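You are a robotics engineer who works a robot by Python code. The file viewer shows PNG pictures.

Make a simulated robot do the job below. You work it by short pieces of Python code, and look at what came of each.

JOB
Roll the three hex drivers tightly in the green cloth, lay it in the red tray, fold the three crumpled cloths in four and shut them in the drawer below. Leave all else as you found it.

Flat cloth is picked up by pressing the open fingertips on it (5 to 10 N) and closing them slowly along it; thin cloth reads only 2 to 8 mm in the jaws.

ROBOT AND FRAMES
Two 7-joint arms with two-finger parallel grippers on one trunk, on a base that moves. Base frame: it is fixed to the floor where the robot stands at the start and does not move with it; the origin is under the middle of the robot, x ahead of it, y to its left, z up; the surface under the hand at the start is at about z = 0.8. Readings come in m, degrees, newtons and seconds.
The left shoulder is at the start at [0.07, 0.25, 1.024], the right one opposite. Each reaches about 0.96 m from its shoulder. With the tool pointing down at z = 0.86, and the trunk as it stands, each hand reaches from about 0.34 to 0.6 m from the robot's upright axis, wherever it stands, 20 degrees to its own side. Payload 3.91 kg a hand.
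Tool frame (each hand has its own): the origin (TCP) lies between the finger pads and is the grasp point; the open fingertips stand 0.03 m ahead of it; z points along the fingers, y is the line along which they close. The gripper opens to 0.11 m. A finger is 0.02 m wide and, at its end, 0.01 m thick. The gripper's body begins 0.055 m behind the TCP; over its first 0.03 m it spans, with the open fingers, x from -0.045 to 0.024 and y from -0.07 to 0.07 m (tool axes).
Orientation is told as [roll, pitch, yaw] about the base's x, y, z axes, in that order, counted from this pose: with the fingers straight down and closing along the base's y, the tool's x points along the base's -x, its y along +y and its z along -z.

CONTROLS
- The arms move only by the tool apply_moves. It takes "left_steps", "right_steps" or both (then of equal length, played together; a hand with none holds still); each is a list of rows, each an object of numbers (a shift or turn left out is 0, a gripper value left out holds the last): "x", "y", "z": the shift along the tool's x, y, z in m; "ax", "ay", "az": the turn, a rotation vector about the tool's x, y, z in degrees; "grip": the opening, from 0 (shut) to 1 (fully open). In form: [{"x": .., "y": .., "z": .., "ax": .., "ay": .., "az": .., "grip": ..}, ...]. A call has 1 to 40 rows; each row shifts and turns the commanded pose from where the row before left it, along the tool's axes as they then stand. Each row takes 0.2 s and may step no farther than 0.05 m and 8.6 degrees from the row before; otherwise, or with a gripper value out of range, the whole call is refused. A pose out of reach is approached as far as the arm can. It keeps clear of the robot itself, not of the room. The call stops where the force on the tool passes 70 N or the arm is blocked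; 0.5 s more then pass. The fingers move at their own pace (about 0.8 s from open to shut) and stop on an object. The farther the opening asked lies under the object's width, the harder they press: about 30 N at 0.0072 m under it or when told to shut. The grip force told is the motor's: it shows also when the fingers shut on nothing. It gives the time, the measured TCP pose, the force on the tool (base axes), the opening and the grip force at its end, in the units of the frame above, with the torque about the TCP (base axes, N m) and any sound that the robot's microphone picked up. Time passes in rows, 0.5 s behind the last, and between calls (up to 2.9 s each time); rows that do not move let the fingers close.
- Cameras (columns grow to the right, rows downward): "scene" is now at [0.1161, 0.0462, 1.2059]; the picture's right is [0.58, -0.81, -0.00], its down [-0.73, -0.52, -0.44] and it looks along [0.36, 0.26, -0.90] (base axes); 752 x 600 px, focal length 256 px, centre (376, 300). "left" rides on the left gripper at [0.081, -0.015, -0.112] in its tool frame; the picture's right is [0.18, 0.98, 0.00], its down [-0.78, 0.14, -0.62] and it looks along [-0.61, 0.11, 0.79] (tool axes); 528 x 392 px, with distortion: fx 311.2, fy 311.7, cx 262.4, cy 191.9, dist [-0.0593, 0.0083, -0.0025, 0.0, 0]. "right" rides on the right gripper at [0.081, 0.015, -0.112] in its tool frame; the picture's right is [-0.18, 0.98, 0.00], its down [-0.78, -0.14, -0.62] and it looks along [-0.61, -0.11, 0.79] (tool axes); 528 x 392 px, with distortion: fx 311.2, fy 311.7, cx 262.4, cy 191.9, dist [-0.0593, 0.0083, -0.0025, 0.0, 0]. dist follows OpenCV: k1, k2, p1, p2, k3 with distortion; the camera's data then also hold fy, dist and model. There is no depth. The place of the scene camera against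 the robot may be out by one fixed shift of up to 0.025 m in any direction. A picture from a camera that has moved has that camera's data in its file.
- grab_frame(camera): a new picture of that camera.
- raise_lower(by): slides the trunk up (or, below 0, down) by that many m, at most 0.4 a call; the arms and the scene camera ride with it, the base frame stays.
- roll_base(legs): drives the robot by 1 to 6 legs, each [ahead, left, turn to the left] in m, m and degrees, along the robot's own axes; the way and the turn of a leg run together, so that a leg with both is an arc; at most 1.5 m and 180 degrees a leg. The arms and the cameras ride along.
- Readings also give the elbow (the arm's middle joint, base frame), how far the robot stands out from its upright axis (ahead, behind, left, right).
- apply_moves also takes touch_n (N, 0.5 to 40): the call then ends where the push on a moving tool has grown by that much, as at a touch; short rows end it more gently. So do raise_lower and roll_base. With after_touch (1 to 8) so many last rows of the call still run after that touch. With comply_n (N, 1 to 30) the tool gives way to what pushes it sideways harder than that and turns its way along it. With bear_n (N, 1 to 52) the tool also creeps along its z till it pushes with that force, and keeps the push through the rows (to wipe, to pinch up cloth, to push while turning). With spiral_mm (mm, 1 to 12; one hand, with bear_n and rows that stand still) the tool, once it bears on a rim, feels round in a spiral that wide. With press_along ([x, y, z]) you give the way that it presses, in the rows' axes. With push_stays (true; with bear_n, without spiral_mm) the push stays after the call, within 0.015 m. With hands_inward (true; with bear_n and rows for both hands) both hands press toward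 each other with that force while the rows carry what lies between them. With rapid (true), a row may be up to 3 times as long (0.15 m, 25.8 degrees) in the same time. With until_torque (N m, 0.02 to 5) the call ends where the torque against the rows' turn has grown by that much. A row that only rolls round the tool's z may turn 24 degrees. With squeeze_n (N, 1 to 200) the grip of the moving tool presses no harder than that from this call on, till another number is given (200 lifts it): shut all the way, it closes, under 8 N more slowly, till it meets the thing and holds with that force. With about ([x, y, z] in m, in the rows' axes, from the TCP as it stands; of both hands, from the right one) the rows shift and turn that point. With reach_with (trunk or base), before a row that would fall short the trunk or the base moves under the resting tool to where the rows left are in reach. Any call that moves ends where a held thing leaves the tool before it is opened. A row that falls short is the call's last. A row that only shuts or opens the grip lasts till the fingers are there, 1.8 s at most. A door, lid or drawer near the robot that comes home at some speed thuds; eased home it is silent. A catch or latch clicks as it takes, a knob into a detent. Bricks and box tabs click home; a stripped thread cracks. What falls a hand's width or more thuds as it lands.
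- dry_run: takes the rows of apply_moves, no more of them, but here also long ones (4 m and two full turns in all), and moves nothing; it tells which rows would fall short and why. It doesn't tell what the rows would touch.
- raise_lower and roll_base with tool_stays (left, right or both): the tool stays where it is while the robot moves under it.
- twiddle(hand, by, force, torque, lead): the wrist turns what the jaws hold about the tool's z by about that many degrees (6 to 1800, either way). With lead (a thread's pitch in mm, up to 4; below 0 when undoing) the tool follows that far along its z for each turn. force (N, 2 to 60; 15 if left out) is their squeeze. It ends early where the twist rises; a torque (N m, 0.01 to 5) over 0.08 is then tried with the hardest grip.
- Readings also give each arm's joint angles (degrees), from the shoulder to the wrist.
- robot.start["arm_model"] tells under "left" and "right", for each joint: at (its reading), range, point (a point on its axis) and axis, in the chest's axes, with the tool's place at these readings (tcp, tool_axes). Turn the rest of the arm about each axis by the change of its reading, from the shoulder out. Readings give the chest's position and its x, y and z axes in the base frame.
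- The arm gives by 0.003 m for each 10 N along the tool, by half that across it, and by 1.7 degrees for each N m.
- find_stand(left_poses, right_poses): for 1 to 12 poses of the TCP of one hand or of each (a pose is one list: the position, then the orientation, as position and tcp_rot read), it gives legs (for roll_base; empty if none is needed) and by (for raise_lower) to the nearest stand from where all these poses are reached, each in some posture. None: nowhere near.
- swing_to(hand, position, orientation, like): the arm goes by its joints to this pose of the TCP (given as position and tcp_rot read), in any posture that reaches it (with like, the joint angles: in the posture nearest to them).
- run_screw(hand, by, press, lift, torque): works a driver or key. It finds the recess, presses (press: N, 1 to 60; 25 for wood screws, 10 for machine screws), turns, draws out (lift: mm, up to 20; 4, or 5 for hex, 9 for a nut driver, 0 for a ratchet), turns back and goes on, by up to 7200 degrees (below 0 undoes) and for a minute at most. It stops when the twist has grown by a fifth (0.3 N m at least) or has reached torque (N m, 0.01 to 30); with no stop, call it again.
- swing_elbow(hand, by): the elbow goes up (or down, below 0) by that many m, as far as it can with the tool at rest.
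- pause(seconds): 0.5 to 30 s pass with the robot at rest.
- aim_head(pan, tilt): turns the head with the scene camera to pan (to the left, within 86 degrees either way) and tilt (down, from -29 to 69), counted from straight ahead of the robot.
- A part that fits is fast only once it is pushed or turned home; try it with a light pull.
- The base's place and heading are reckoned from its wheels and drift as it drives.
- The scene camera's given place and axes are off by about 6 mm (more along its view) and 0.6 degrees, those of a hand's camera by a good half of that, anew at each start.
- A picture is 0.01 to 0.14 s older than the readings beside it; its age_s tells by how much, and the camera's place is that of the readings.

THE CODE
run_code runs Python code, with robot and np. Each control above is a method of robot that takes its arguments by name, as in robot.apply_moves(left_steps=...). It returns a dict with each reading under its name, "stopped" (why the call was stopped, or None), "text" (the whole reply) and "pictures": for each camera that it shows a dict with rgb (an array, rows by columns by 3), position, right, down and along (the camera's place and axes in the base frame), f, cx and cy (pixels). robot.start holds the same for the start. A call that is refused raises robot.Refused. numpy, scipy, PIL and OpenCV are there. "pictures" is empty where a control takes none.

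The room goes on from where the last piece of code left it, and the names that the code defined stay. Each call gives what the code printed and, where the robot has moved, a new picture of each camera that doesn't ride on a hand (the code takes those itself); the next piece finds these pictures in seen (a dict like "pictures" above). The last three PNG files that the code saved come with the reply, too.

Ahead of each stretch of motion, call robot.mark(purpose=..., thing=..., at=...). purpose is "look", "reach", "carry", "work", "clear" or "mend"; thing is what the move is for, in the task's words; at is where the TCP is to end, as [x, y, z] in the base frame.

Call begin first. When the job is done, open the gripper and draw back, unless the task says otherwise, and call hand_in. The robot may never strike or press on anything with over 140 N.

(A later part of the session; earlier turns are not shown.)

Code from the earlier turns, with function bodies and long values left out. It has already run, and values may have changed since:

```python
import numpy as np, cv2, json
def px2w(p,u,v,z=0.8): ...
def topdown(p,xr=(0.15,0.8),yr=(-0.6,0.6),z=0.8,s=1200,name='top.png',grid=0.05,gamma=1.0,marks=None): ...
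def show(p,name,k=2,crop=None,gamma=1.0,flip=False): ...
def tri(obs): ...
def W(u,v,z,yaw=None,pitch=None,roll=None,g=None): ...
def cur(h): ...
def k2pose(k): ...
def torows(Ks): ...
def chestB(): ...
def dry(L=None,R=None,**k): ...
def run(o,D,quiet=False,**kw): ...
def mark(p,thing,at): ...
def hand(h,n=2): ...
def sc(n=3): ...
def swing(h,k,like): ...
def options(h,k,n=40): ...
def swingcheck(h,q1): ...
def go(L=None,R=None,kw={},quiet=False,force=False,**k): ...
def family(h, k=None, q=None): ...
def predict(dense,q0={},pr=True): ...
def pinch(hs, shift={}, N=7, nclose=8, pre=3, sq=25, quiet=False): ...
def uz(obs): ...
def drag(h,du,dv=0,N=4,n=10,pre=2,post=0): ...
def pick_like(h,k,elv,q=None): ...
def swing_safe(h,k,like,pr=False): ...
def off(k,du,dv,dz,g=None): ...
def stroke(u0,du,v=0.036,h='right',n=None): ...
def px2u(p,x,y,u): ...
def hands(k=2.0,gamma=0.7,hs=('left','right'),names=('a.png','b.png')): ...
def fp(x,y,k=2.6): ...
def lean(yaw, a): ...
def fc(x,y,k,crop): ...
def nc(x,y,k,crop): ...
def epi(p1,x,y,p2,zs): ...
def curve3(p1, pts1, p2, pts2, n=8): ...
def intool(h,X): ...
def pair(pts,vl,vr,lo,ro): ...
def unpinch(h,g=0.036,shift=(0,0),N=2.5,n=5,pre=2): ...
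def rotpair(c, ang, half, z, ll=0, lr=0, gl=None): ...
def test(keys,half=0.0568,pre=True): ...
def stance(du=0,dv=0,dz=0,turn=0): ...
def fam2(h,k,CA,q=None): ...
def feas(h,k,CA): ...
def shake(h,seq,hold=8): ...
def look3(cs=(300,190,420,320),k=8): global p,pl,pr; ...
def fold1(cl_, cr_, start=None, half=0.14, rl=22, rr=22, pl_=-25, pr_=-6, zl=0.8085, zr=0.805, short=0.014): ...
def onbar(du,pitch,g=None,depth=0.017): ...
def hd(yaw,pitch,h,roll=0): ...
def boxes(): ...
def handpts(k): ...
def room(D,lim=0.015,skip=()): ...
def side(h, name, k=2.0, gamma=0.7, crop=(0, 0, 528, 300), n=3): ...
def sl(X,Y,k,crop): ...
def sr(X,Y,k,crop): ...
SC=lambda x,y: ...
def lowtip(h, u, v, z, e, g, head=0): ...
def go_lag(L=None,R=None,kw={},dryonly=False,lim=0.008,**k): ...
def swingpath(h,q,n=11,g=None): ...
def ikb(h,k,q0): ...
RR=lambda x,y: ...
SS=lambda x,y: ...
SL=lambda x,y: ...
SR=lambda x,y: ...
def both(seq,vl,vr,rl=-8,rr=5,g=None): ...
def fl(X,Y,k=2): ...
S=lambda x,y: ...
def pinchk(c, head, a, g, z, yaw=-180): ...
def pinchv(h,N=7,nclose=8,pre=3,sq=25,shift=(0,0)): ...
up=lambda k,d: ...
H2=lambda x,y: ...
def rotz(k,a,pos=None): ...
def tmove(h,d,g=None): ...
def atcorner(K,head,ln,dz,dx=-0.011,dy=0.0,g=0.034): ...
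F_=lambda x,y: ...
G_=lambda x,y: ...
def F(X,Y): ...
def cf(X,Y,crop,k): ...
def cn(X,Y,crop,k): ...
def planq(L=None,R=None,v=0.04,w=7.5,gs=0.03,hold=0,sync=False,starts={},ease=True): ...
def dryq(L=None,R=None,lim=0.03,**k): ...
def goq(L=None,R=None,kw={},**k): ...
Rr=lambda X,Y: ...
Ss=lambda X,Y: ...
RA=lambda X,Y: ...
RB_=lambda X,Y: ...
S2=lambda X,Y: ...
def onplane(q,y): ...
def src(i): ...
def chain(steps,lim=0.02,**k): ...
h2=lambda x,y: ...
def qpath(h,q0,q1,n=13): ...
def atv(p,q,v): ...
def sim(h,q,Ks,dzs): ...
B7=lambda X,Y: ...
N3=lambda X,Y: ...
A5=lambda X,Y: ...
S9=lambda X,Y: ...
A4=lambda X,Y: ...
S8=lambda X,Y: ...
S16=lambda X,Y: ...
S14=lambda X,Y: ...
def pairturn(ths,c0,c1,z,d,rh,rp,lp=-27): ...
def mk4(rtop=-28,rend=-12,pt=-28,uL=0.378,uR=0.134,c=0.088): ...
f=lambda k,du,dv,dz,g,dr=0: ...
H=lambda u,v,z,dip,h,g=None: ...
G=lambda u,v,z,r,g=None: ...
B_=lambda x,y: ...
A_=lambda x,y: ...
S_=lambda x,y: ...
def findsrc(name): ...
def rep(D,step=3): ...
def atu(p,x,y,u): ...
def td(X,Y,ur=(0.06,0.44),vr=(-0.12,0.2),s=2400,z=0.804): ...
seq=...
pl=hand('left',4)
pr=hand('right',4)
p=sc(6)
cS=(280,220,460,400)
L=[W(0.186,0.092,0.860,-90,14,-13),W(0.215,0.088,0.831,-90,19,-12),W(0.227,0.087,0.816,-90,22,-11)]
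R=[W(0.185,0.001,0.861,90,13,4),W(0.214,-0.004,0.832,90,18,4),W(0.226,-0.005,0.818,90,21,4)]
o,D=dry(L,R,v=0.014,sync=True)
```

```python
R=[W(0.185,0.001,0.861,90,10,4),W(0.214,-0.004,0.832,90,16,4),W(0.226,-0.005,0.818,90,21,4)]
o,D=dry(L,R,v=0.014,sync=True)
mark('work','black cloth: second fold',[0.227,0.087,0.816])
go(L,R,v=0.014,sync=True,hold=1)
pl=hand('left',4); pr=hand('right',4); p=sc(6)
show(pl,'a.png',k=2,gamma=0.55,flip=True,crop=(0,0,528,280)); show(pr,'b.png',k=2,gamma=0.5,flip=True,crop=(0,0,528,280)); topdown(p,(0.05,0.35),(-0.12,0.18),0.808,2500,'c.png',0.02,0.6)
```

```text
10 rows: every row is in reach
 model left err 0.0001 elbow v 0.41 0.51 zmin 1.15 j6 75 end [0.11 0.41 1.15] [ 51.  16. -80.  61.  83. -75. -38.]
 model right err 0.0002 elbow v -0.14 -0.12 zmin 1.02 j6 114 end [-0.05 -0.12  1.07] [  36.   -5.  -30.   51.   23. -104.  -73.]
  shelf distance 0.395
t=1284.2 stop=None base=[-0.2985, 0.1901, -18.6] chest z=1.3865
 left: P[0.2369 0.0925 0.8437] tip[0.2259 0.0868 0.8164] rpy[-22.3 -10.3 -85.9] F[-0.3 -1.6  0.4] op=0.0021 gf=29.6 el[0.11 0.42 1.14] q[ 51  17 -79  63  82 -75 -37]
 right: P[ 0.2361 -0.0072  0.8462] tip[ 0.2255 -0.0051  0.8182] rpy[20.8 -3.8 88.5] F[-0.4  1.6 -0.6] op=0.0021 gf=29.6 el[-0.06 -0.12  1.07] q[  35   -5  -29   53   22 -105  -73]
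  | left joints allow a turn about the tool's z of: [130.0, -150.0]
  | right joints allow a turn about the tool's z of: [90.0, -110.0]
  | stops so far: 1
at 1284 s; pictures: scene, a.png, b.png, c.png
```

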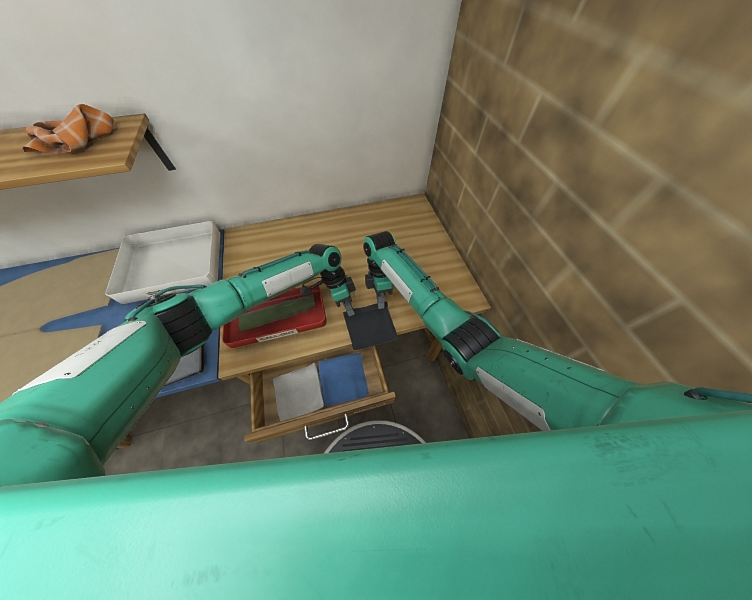

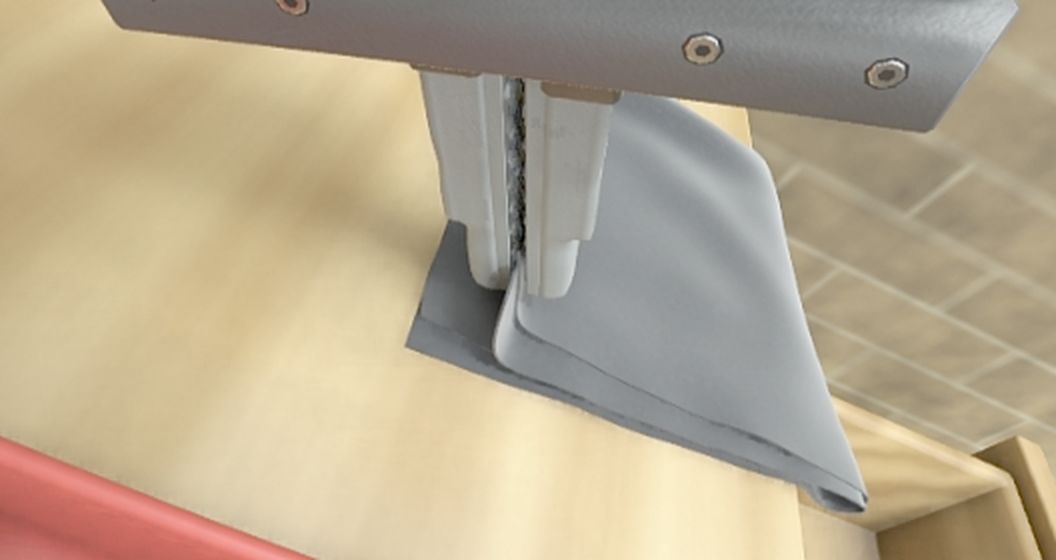

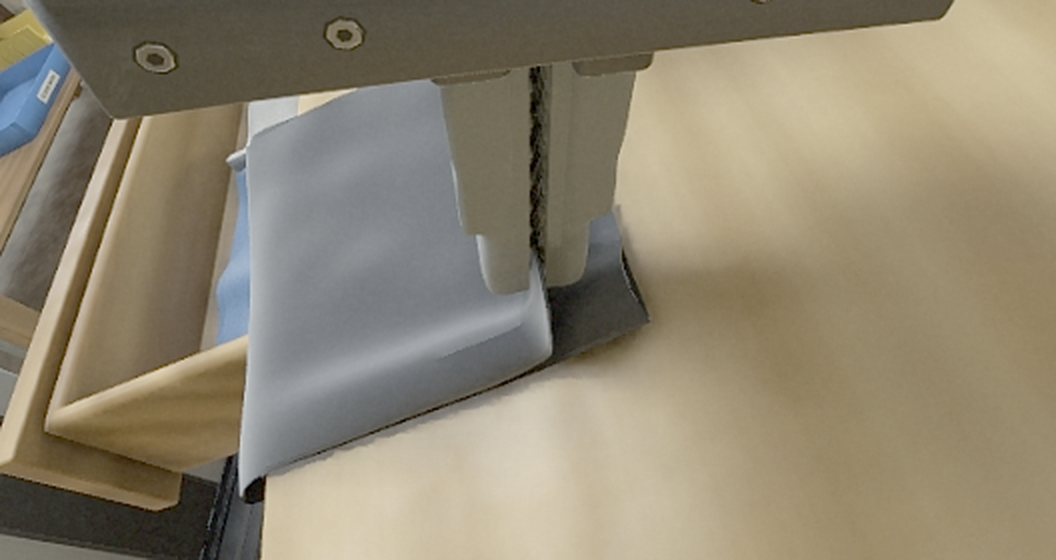

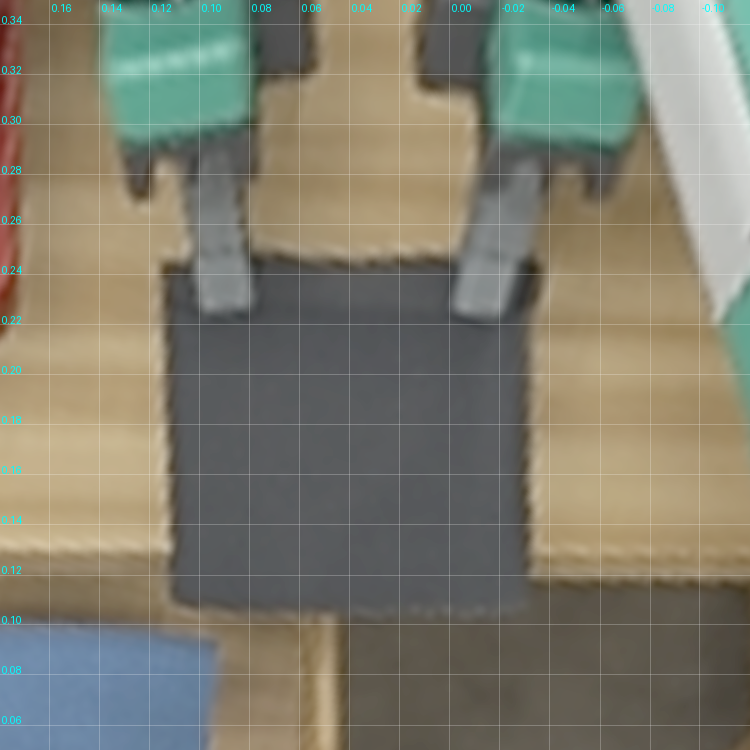

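```python
L=[W(0.227,0.0865,0.817,-90,22,-11,0.012),W(0.235,0.0865,0.820,-90,22,-11,0.02),W(0.250,0.0865,0.823,-90,22,-11,0.024),W(0.258,0.092,0.862,-90,14,-11,0.035)]
R=[W(0.2265,-0.0045,0.819,90,21,4,0.012),W(0.235,-0.0045,0.822,90,21,4,0.02),W(0.250,-0.0045,0.825,90,21,4,0.024),W(0.256,-0.008,0.862,90,12,4,0.035)]
o,D=dry(L,R,v=0.012,gs=0.006,sync=True); room(D,0.02)
mark('clear','black cloth',[0.258,0.092,0.862])
go(L,R,v=0.012,gs=0.006,sync=True)
pl=hand('left',4); pr=hand('right',4); p=sc(6)
show(pl,'a.png',k=2,gamma=0.55,flip=True,crop=(0,0,528,280)); show(pr,'b.png',k=2,gamma=0.5,flip=True,crop=(0,0,528,280)); topdown(p,(0.05,0.35),(-0.12,0.18),0.808,2500,'c.png',0.02,0.6)
```

```text
10 rows: every row is in reach
 model left err 0.0001 elbow v 0.4 0.44 zmin 1.14 j6 77 end [0.12 0.44 1.17] [ 55.  20. -80.  70.  78. -74. -32.]
 model right err 0.0002 elbow v -0.13 -0.11 zmin 1.07 j6 105 end [-0.05 -0.13  1.07] [  35.   -3.  -29.   62.   21. -104.  -72.]
  shelf distance 0.374
  left {'fingers/bench': (0.0086, 3)}
  right {'fingers/bench': (0.012, 3)}
  hands apart 0.024 5
t=1286.8 stop=None base=[-0.2985, 0.1901, -18.6] chest z=1.3865
 left: P[0.2658 0.098  0.8905] tip[0.2587 0.0924 0.8619] rpy[-14.3 -10.5 -87.3] F[ 0.3 -0.2 -0.4] op=0.0351 gf=0.0 el[0.12 0.44 1.17] q[ 55  20 -80  71  78 -74 -32]
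 right: P[ 0.2626 -0.0106  0.891 ] tip[ 0.2562 -0.0085  0.8618] rpy[12.4 -3.8 89.4] F[-0.1 -0.  -0.6] op=0.0354 gf=0.1 el[-0.06 -0.13  1.07] q[  35   -3  -29   62   21 -105  -72]
  | left joints allow a turn about the tool's z of: [140.0, -210.0]
  | right joints allow a turn about the tool's z of: [80.0, -110.0]
  | stops so far: 1
at 1287 s; pictures: scene, a.png, b.png, c.png
```

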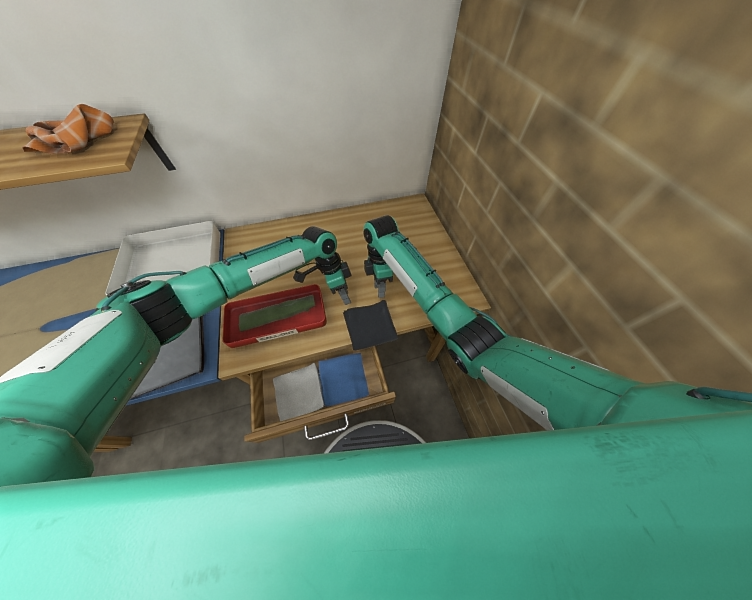

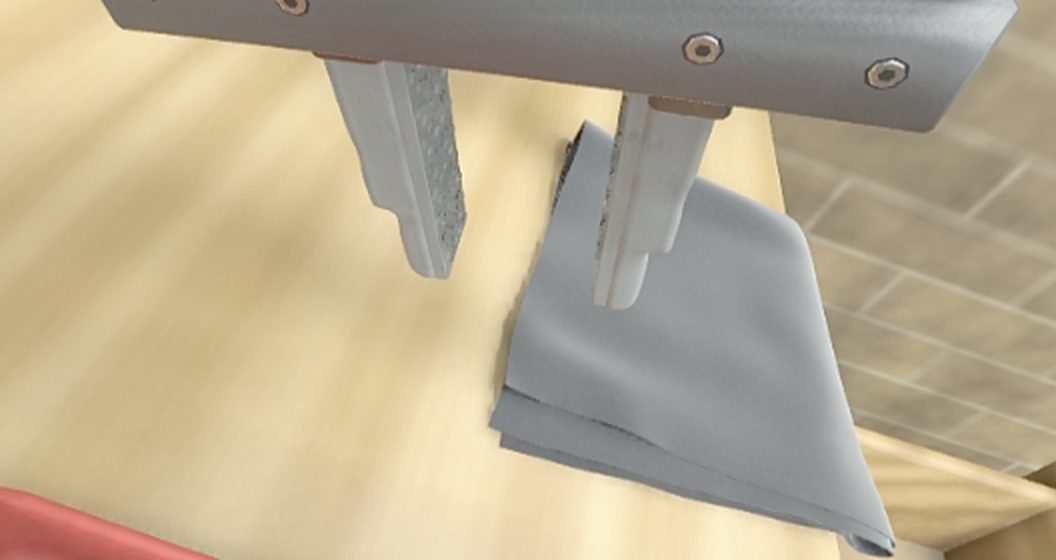

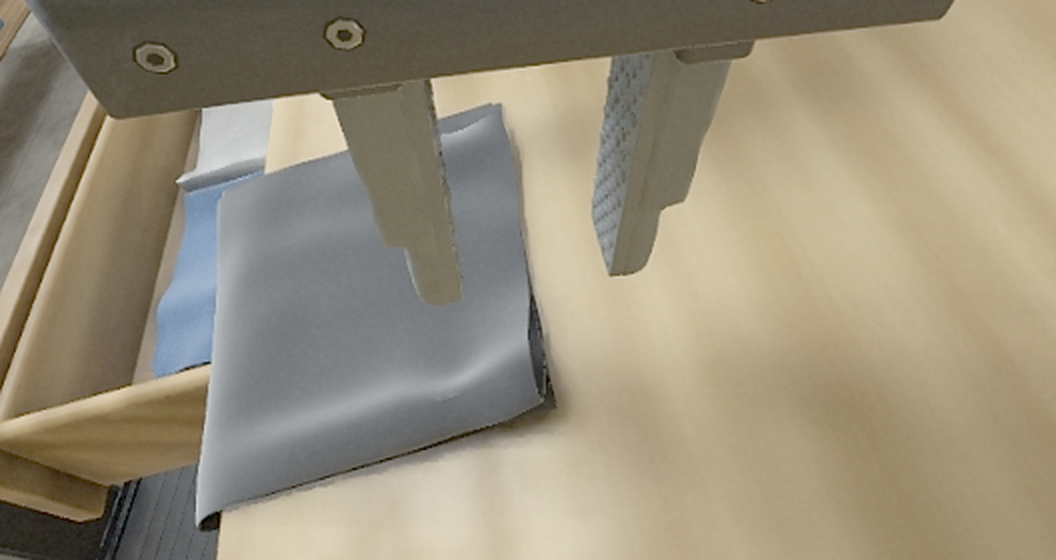

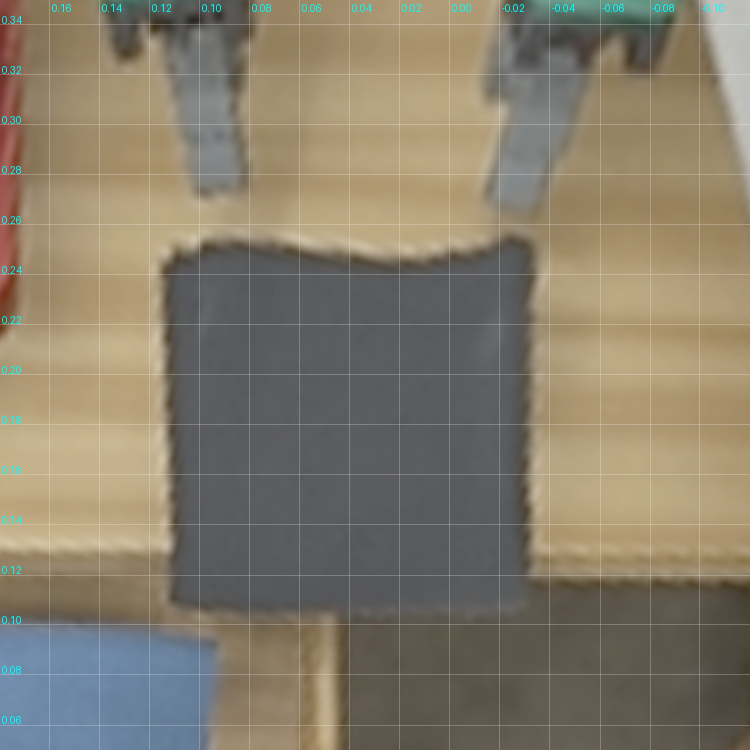

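```python
Lw=[W(0.225,0.165,0.915,-90,-8,-12,0.04),W(0.125,0.175,0.905,-92,-40,-10,0.048),W(0.04,0.115,0.86,*hd(-90,-57,-10),0.052)]
Rw=[W(0.243,-0.006,0.872,85,8,3,0.045),W(0.21,0.018,0.862,66,3,1,0.06),W(0.18,0.046,0.832,47,0,0,0.07)]
Rd=[W(0.179,0.047,0.814,45,0,0,0.07)]
tw=[W(0.179+0.02*np.sin(np.pi*t),0.047,0.806,45+90*t,0,0,0.07) for t in np.linspace(0.125,1,8)]
chain([('go',Lw,Rw),('down',None,Rd),('twist',None,tw)],v=0.03,sync=True,lim=0.03)
o,D=dry(Lw,Rw,v=0.03,sync=True)
o2,D2=planq(None,tw,starts={'right':np.array(Rd[-1],float)}); D2['left']=np.array([Lw[-1]]*len(D2['right']),float); room(D2,0.02)
```

```text
== go 14
 model left err 0.0001 elbow v 0.44 0.58 zmin 1.06 j6 96 end [-0.01  0.48  1.06] [  29.   23. -106.  111.  -33.  -96.   15.]
 model right err 0.0002 elbow v -0.13 -0.07 zmin 1.01 j6 105 end [-0.17 -0.07  1.01] [  15.   -8.  -28.   82.    0. -100.  -28.]
  shelf distance 0.363
  left {}
  right {}
  hands apart 0.034 0
== down 3
 model right err 0.0001 elbow v -0.07 -0.07 zmin 1.01 j6 100 end [-0.17 -0.07  1.01] [ 15.  -8. -28.  80.  -0. -97. -26.]
  right {'fingers/bench': (0.013, 3)}
== twist 14
 model right err 0.0001 elbow v -0.17 -0.07 zmin 1.01 j6 97 end [-0.12 -0.17  1.03] [ 25.   5. -50.  79.  22. -92. -99.]
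  right {'fingers/bench': (0.005, 3)}
14 rows: every row is in reach
 model left err 0.0001 elbow v 0.44 0.58 zmin 1.06 j6 96 end [-0.01  0.48  1.06] [  29.   23. -106.  111.  -33.  -96.   15.]
 model right err 0.0002 elbow v -0.13 -0.07 zmin 1.01 j6 105 end [-0.17 -0.07  1.01] [  15.   -8.  -28.   82.    0. -100.  -28.]
  shelf distance 0.363
  right {'fingers/bench': (0.005, 3)}
  left {}
  hands apart 0.061 0
at 1287 s; pictures: scene
```

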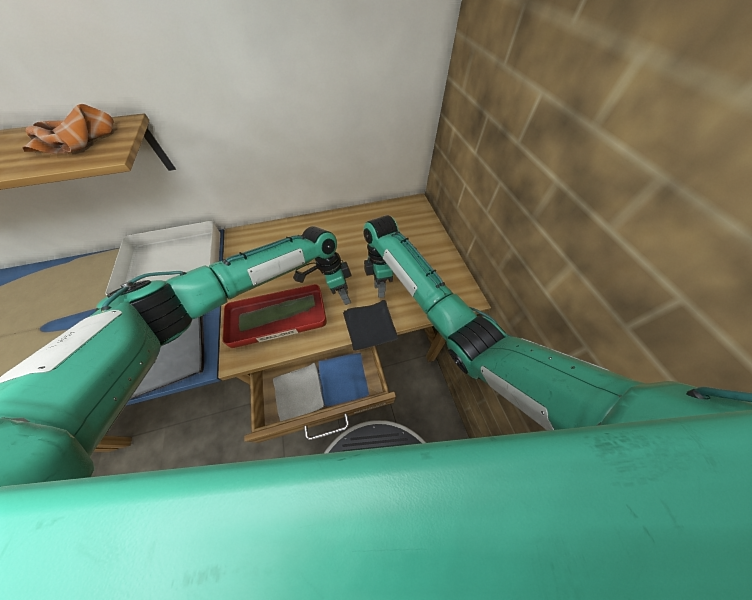

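```python
mark('reach','black cloth',[0.179,0.047,0.814])
go(Lw+[Lw[-1]],Rw+Rd,v=0.028,sync=True,hold=2)
pl=hand('left',4); pr=hand('right',4); p=sc(6)
show(pl,'a.png',k=2,gamma=0.55,flip=True); show(pr,'b.png',k=2,gamma=0.5,flip=True); show(p,'c.png',k=5,crop=(280,220,460,400),gamma=0.6)
```

```text
t=1290.2 stop=None base=[-0.2985, 0.1901, -18.6] chest z=1.3863
 left: P[0.0145 0.1202 0.8772] tip[0.0392 0.1157 0.8607] rpy[  56.7   -0.2 -100.2] F[ 0.5 -0.3  0.2] op=0.0522 gf=0.3 el[-0.01  0.49  1.06] q[  29   24 -106  111  -33  -95   14]
 right: P[0.179  0.0471 0.8433] tip[0.179  0.0472 0.8133] rpy[ 0.1  0.  44.8] F[ 0.5 -0.1 -0.3] op=0.0696 gf=0.0 el[-0.18 -0.07  1.01] q[ 14  -9 -27  80  -1 -97 -27]
  | left joints allow a turn about the tool's z of: [230.0, -210.0]
  | right joints allow a turn about the tool's z of: [0.0, -190.0]
  | stops so far: 1
at 1290 s; pictures: scene, a.png, b.png, c.png
```

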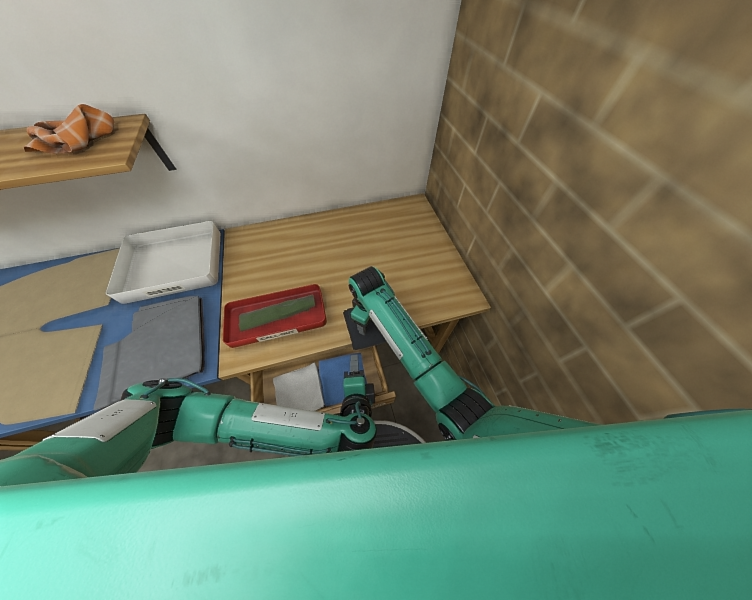

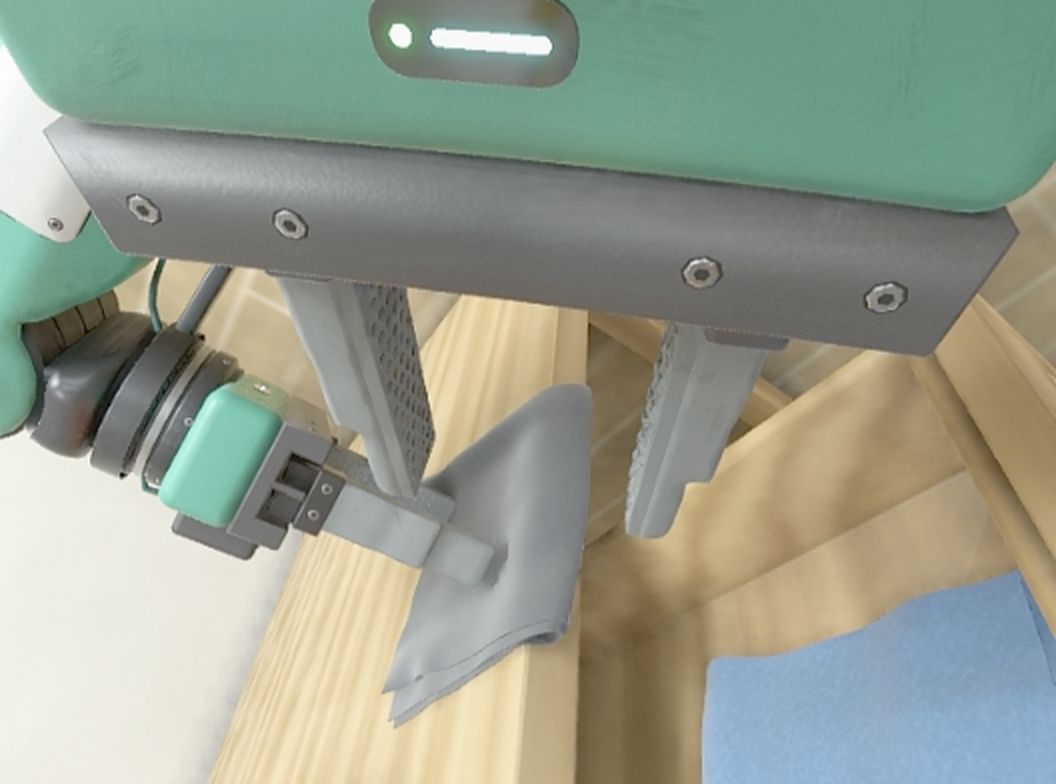

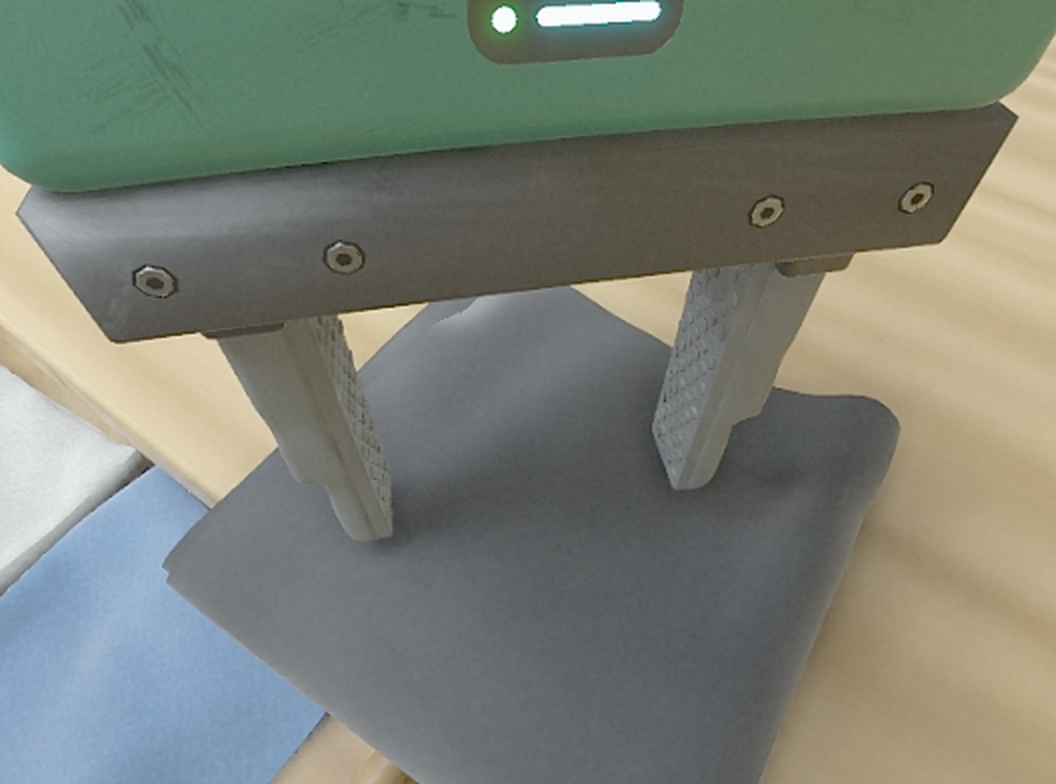

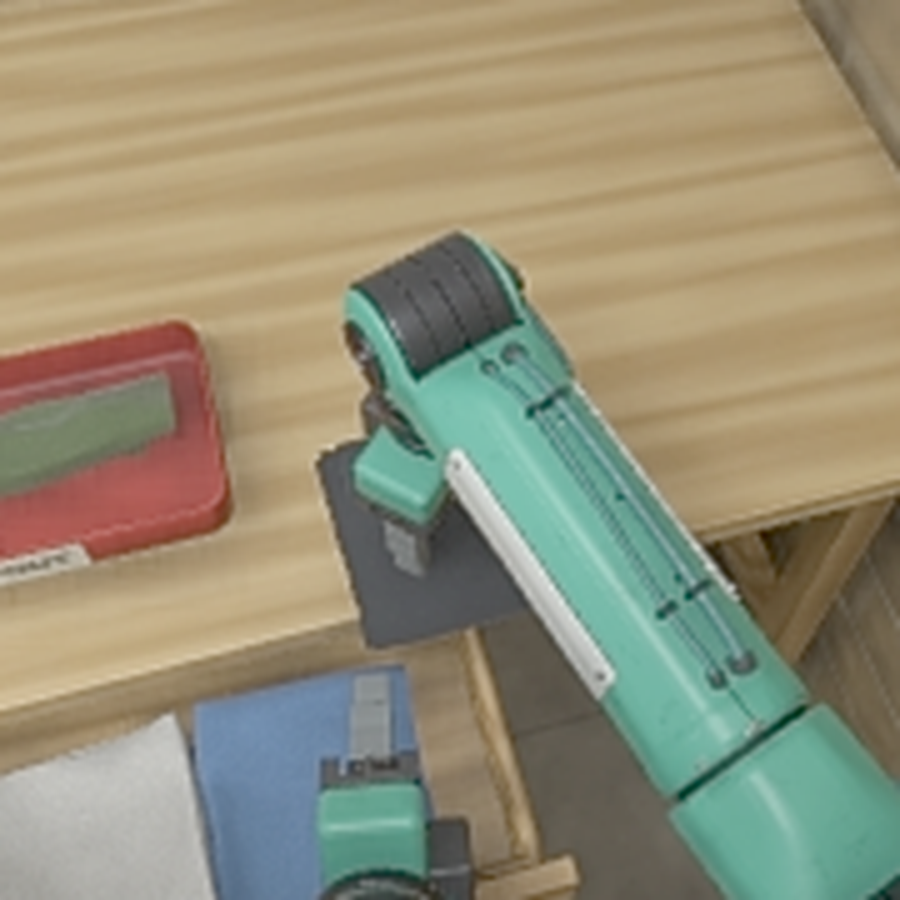

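```python
def twist(t0,t1,n,still=0,base=(0.179,0.047),amp=0.018):
    k=cur('right'); Ks=[k.copy() for i in range(still+1)]
    s=np.linspace(0,1,n+1)[1:]; s=0.5*s+0.5*(3*s**2-2*s**3)
    for t in t0+(t1-t0)*s:
        a=k.copy(); a[0]+=amp*(np.sin(np.pi*t)-np.sin(np.pi*t0)); a[3]+=90*(t-t0); Ks.append(a)
    Ks.append(Ks[-1].copy()); D={'right':np.array(Ks)}
    return {'right_steps':torows(D['right'])},D
o,D=twist(0,0.25,7,still=6)
print(o['right_steps'][8]); print(robot.dry_run(**o)['text'])
mark('work','black cloth: turn an open side to the edge',[0.179,0.047,0.806])
pr0=pr
x=run(o,D,bear_n=5)
pl=hand('left',4); pr=hand('right',4); p=sc(6)
show(pl,'a.png',k=2,gamma=0.55,flip=True); show(pr,'b.png',k=2,gamma=0.5,flip=True); show(p,'c.png',k=5,crop=(280,220,460,400),gamma=0.6)
```

```text
{'x': -0.0014776931775168853, 'y': -0.0017763900090865287, 'z': -2.8416906412637903e-06, 'ax': 5.257903189945547e-19, 'ay': -2.7396042124376953e-18, 'az': -3.8046647230320705, 'grip': 0.6363636363636365}
every row is in reach
t=1293.2 stop=None base=[-0.2985, 0.1901, -18.6] chest z=1.3863
 left: P[0.0146 0.1203 0.8772] tip[0.0393 0.1158 0.8607] rpy[  56.7   -0.2 -100.2] F[ 0.3 -0.2  0.2] op=0.0522 gf=0.0 el[-0.01  0.49  1.06] q[  29   24 -106  111  -33  -95   14]
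 right: P[0.1924 0.0479 0.8335] tip[0.1925 0.048  0.8035] rpy[-0.1 -0.2 67.1] F[0.2 0.9 5.1] op=0.0696 gf=0.5 el[-0.15 -0.09  1.01] q[ 18  -5 -32  76   6 -94 -45]
  | right joints allow a turn about the tool's z of: [20.0, -160.0]
  | stops so far: 1
at 1293 s; pictures: scene, a.png, b.png, c.png
```

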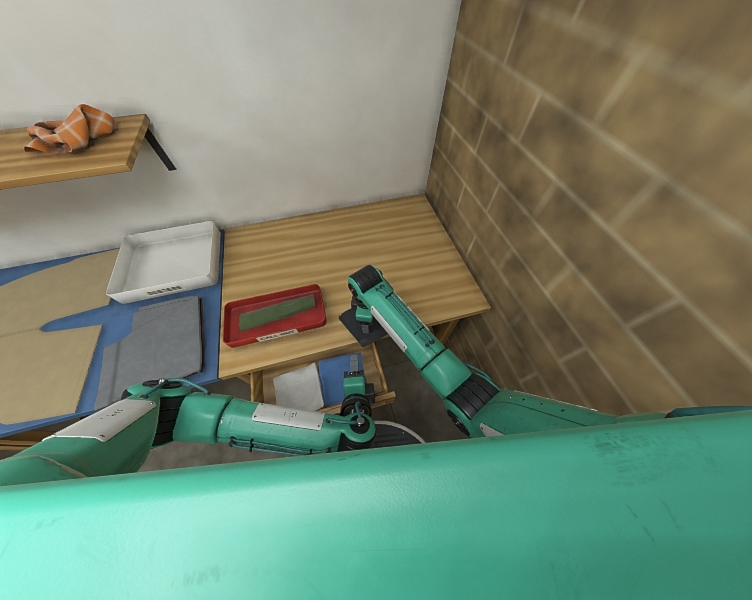

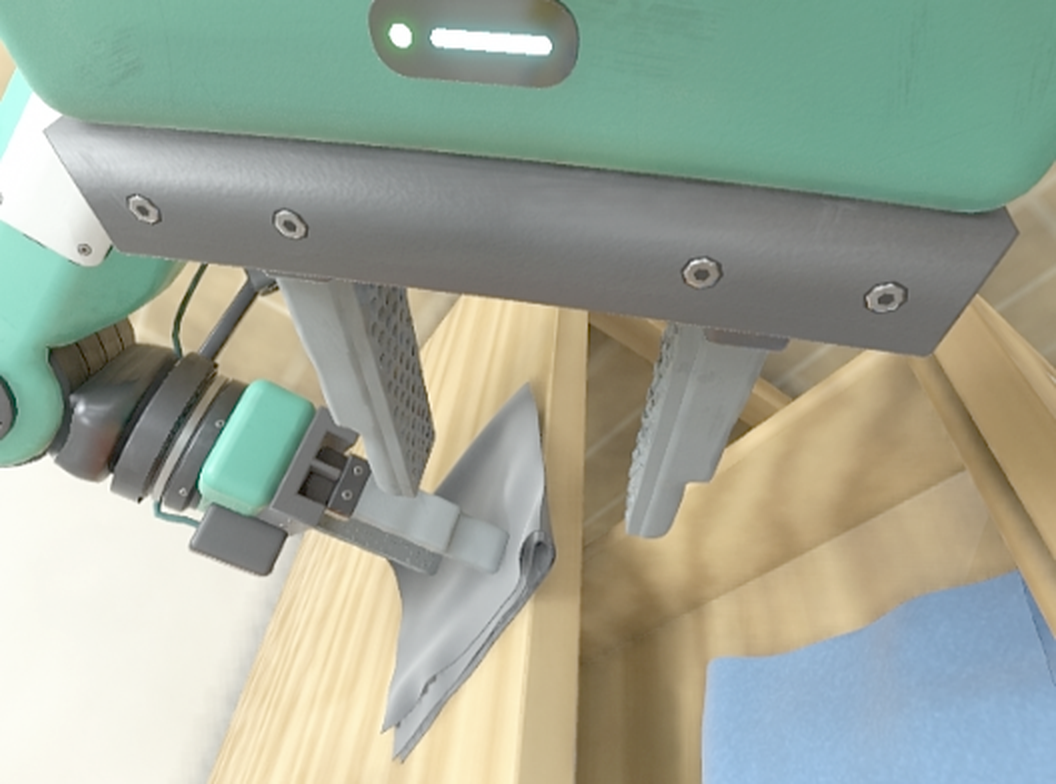

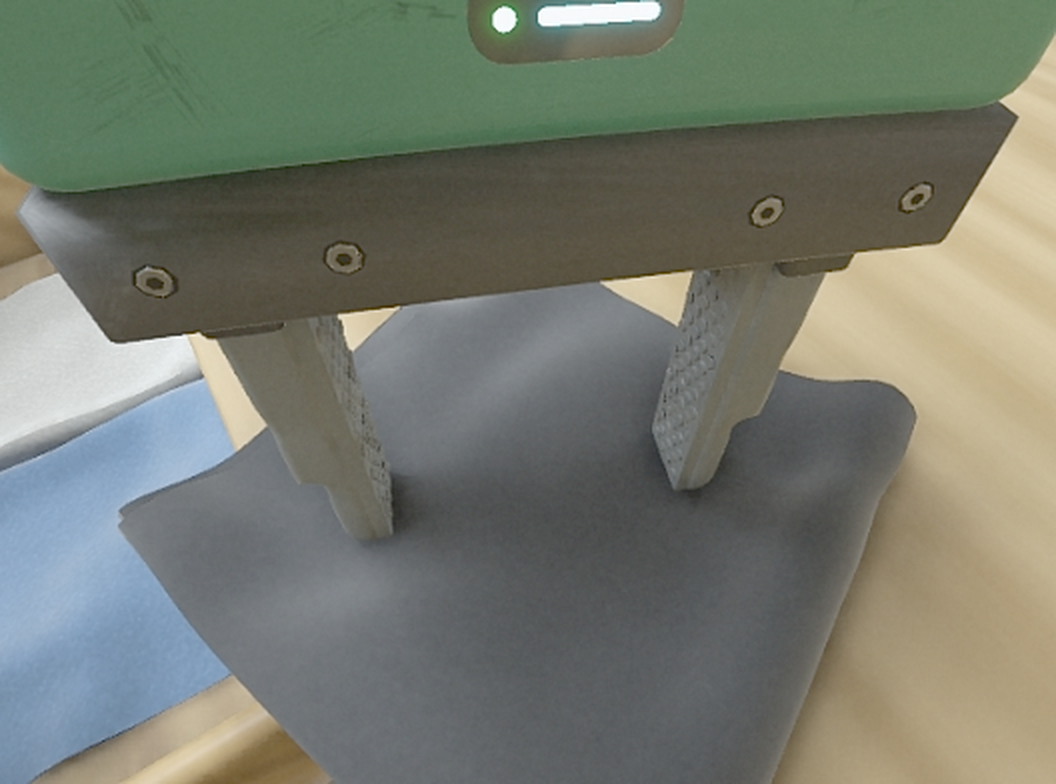

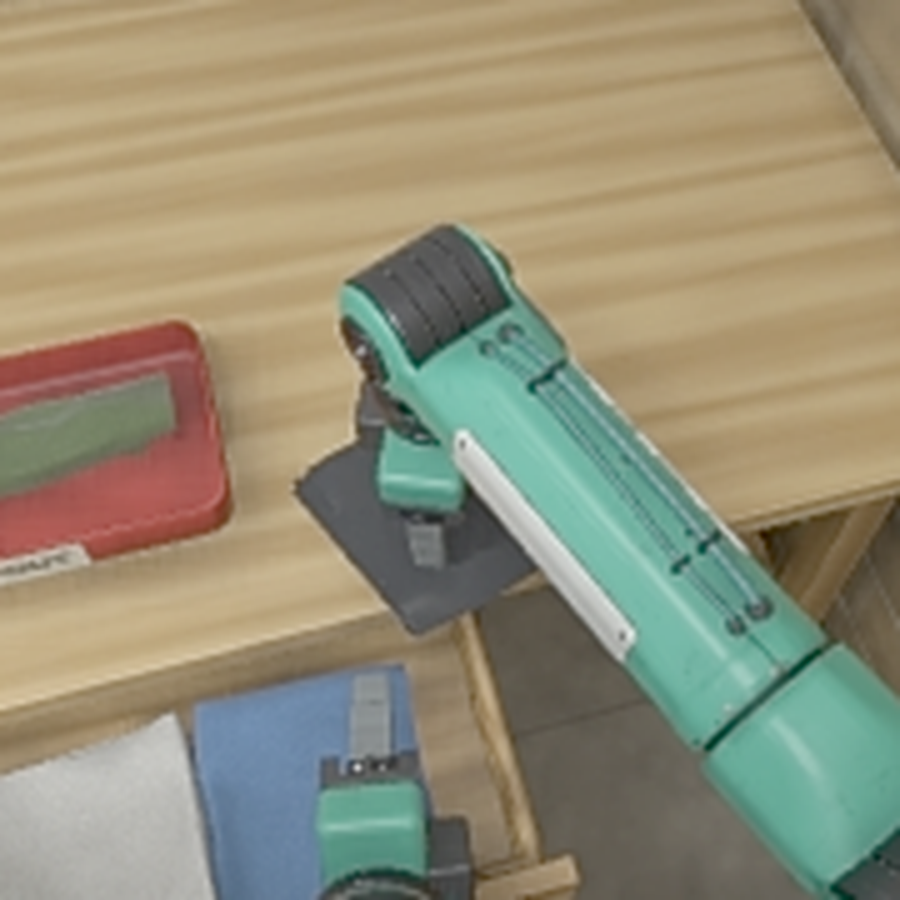

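```python
o,D=twist(0.25,1.0,20,still=1)
n=len(D['right']); s=np.clip((np.arange(n)-8)/(n-10),0,1); D['right'][:,1]+=0.02*(3*s**2-2*s**3); D['right'][:,0]-=0.001*s
o={'right_steps':torows(D['right'])}
print(robot.dry_run(**o)['text']); predict(D); print(D['right'][-1])
mark('work','black cloth: turn an open side to the edge',[0.179,0.068,0.804])
x=run(o,D,bear_n=5)
pl=hand('left',4); pr=hand('right',4); p=sc(6)
show(pl,'a.png',k=2,gamma=0.55,flip=True); show(pr,'b.png',k=2,gamma=0.5,flip=True); topdown(p,(0.05,0.35),(-0.12,0.18),0.806,2500,'c.png',0.02,0.6)
```

```text
every row is in reach
 model right err 0.0001 elbow v -0.15 -0.09 zmin 1.02 j6 94 end [-0.12 -0.15  1.03] [ 25.   3. -50.  77.  21. -92. -98.]
[  0.17879133   0.0680123    0.80350023 134.59960995  -0.1699438
   0.14532421   0.07      ]
t=1297.9 stop=None base=[-0.2985, 0.1901, -18.6] chest z=1.3863
 left: P[0.0147 0.1202 0.8772] tip[0.0394 0.1157 0.8607] rpy[  56.7   -0.2 -100.2] F[ 0.5 -0.2  0.1] op=0.0522 gf=0.1 el[-0.01  0.49  1.06] q[  29   24 -106  111  -33  -95   14]
 right: P[0.1793 0.0673 0.833 ] tip[0.1795 0.0672 0.803 ] rpy[ -0.1   0.3 134.6] F[1.8 0.1 6.7] op=0.0696 gf=0.1 el[-0.12 -0.15  1.03] q[ 25   3 -51  78  21 -92 -97]
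  | right joints allow a turn about the tool's z of: [80.0, -100.0]
  | stops so far: 1
at 1298 s; pictures: scene, a.png, b.png, c.png
```

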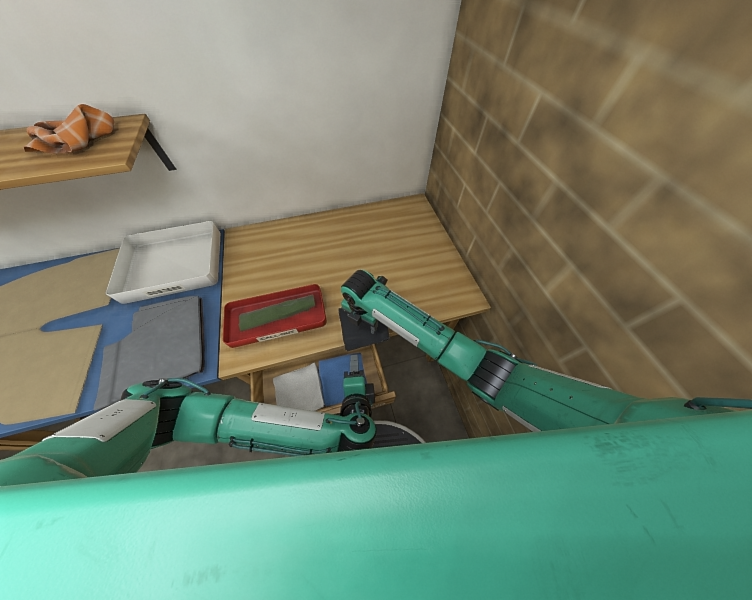

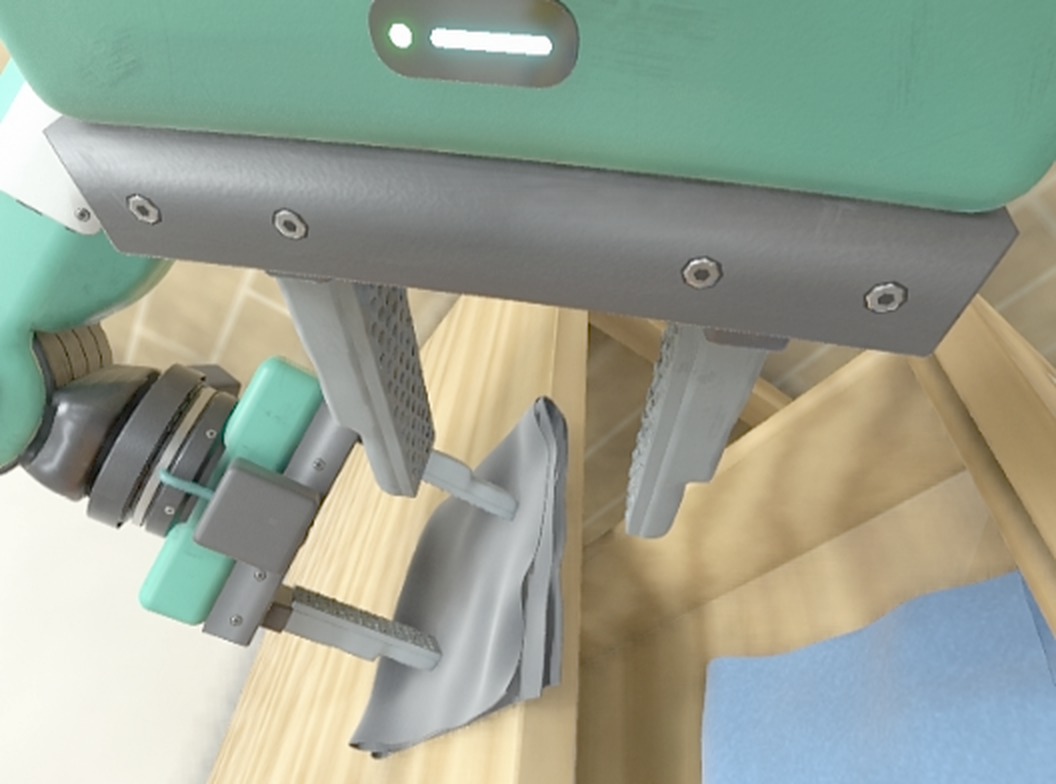

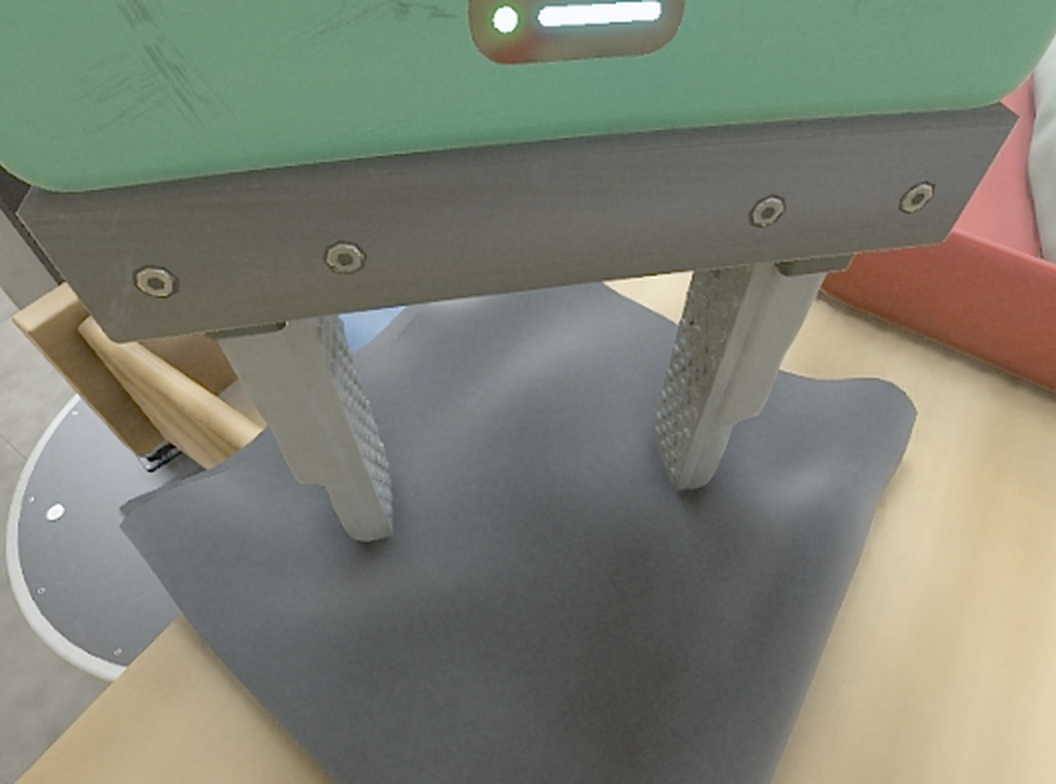

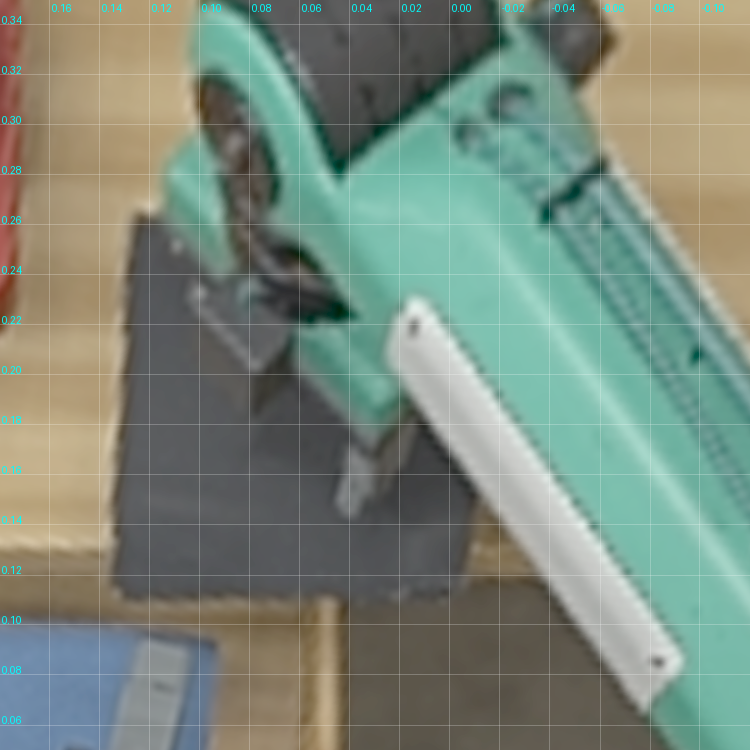

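```python
k=cur('right'); Ks=[k.copy()]
for s in (0.15,0.5,0.85,1,1):
    a=k.copy(); a[0]-=0.006*s; a[3]+=2.5*s; Ks.append(a)
D={'right':np.array(Ks)}; o={'right_steps':torows(D['right'])}
mark('work','black cloth: turn an open side to the edge',[0.1735,0.067,0.803])
x=run(o,D,bear_n=5)
k=cur('right')
Rw=[W(k[0],k[1],0.83,k[3],0,0,0.07),W(0.21,0.025,0.885,120,-8,-3,0.06),W(0.32,-0.105,0.93,90,-25,-8,0.05)]
o,D=dry(None,Rw,v=0.03); D['left']=np.array([cur('left')]*len(D['right'])); room(D,0.02)
```

```text
t=1299.3 stop=None base=[-0.2985, 0.1901, -18.6] chest z=1.3863
 left: P[0.0146 0.1201 0.8772] tip[0.0393 0.1156 0.8607] rpy[  56.7   -0.2 -100.2] F[ 0.3 -0.5  0.1] op=0.0522 gf=0.0 el[-0.01  0.49  1.06] q[  29   24 -106  111  -33  -95   14]
 right: P[0.1741 0.0672 0.833 ] tip[0.1742 0.0672 0.803 ] rpy[ -0.1   0.2 137.1] F[1.9 0.1 5.7] op=0.0696 gf=0.1 el[-0.12 -0.16  1.03] q[ 25   4 -52  79  22 -92 -99]
  | right joints allow a turn about the tool's z of: [90.0, -100.0]
  | stops so far: 1
12 rows: every row is in reach
 model right err 0.0002 elbow v -0.21 -0.16 zmin 1.03 j6 99 end [-0.11 -0.21  1.05] [ 29.  10. -33.  86.   7. -85. -67.]
  right {'fingers/bench': (0.0019, 0)}
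  left {}
  hands apart 0.065 0
at 1299 s; pictures: scene
```

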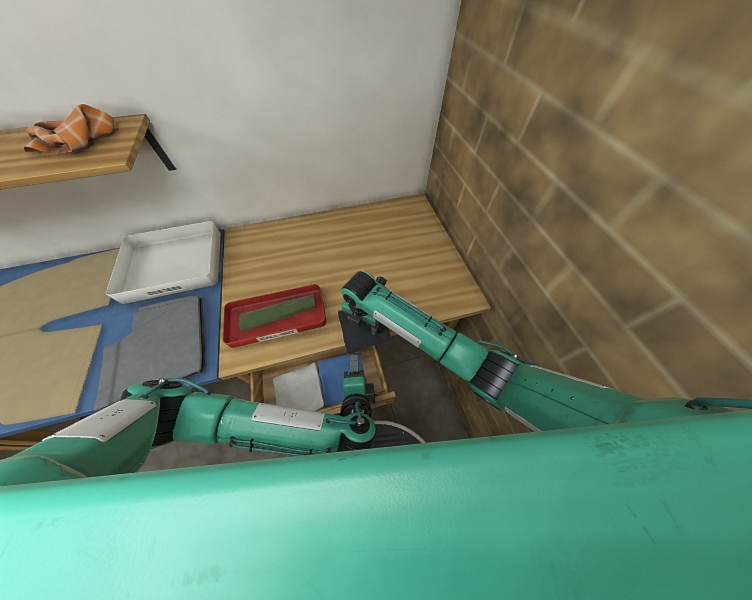

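```python
kl=cur('left')
Lw=[W(*kl),W(0.048,0.092,0.848,*hd(-90,-59,-6),0.052),W(0.06,0.065,0.828,*hd(-90,-62,0),0.052)]
Rw[-1]=W(0.32,-0.11,0.93,90,-25,-8,0.05)
o,D=dry(Lw,Rw,v=0.03,sync=True); room(D,0.02)
mark('reach','black cloth',[0.06,0.065,0.828])
go(Lw,Rw,v=0.03,sync=True,hold=1)
pl=hand('left',4); pr=hand('right',4); p=sc(6)
show(pl,'a.png',k=2,gamma=0.55,flip=True,crop=(0,0,528,280)); show(p,'b.png',k=10,crop=(320,285,420,375),gamma=0.55); topdown(p,(0.05,0.35),(-0.12,0.18),0.806,2500,'c.png',0.02,0.6)
```

```text
13 rows: every row is in reach
 model left err 0.0001 elbow v 0.41 0.49 zmin 1.03 j6 99 end [-0.03  0.41  1.03] [  26.   12. -102.   93.  -35.  -99.   19.]
 model right err 0.0001 elbow v -0.21 -0.16 zmin 1.03 j6 99 end [-0.11 -0.21  1.05] [ 29.  10. -33.  86.   7. -85. -67.]
  shelf distance 0.539
  left {}
  right {'fingers/bench': (0.0019, 0)}
  hands apart 0.065 0
t=1303.2 stop=None base=[-0.2985, 0.1901, -18.6] chest z=1.3865
 left: P[0.0342 0.0641 0.8418] tip[0.0607 0.0642 0.8277] rpy[ 62.    0.3 -90.1] F[ 0.4 -0.2 -0.2] op=0.0522 gf=0.0 el[-0.04  0.41  1.03] q[  25   12 -101   94  -36  -99   19]
 right: P[ 0.3068 -0.1046  0.9547] tip[ 0.3193 -0.1088  0.9278] rpy[-25.1   7.3  86.7] F[ 1.3 -0.7 -0.1] op=0.0495 gf=0.0 el[-0.11 -0.21  1.05] q[ 28  10 -33  87   7 -85 -67]
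  | left joints allow a turn about the tool's z of: [230.0, -180.0]
  | right joints allow a turn about the tool's z of: [80.0, -170.0]
  | stops so far: 1
at 1303 s; pictures: scene, a.png, b.png, c.png
```

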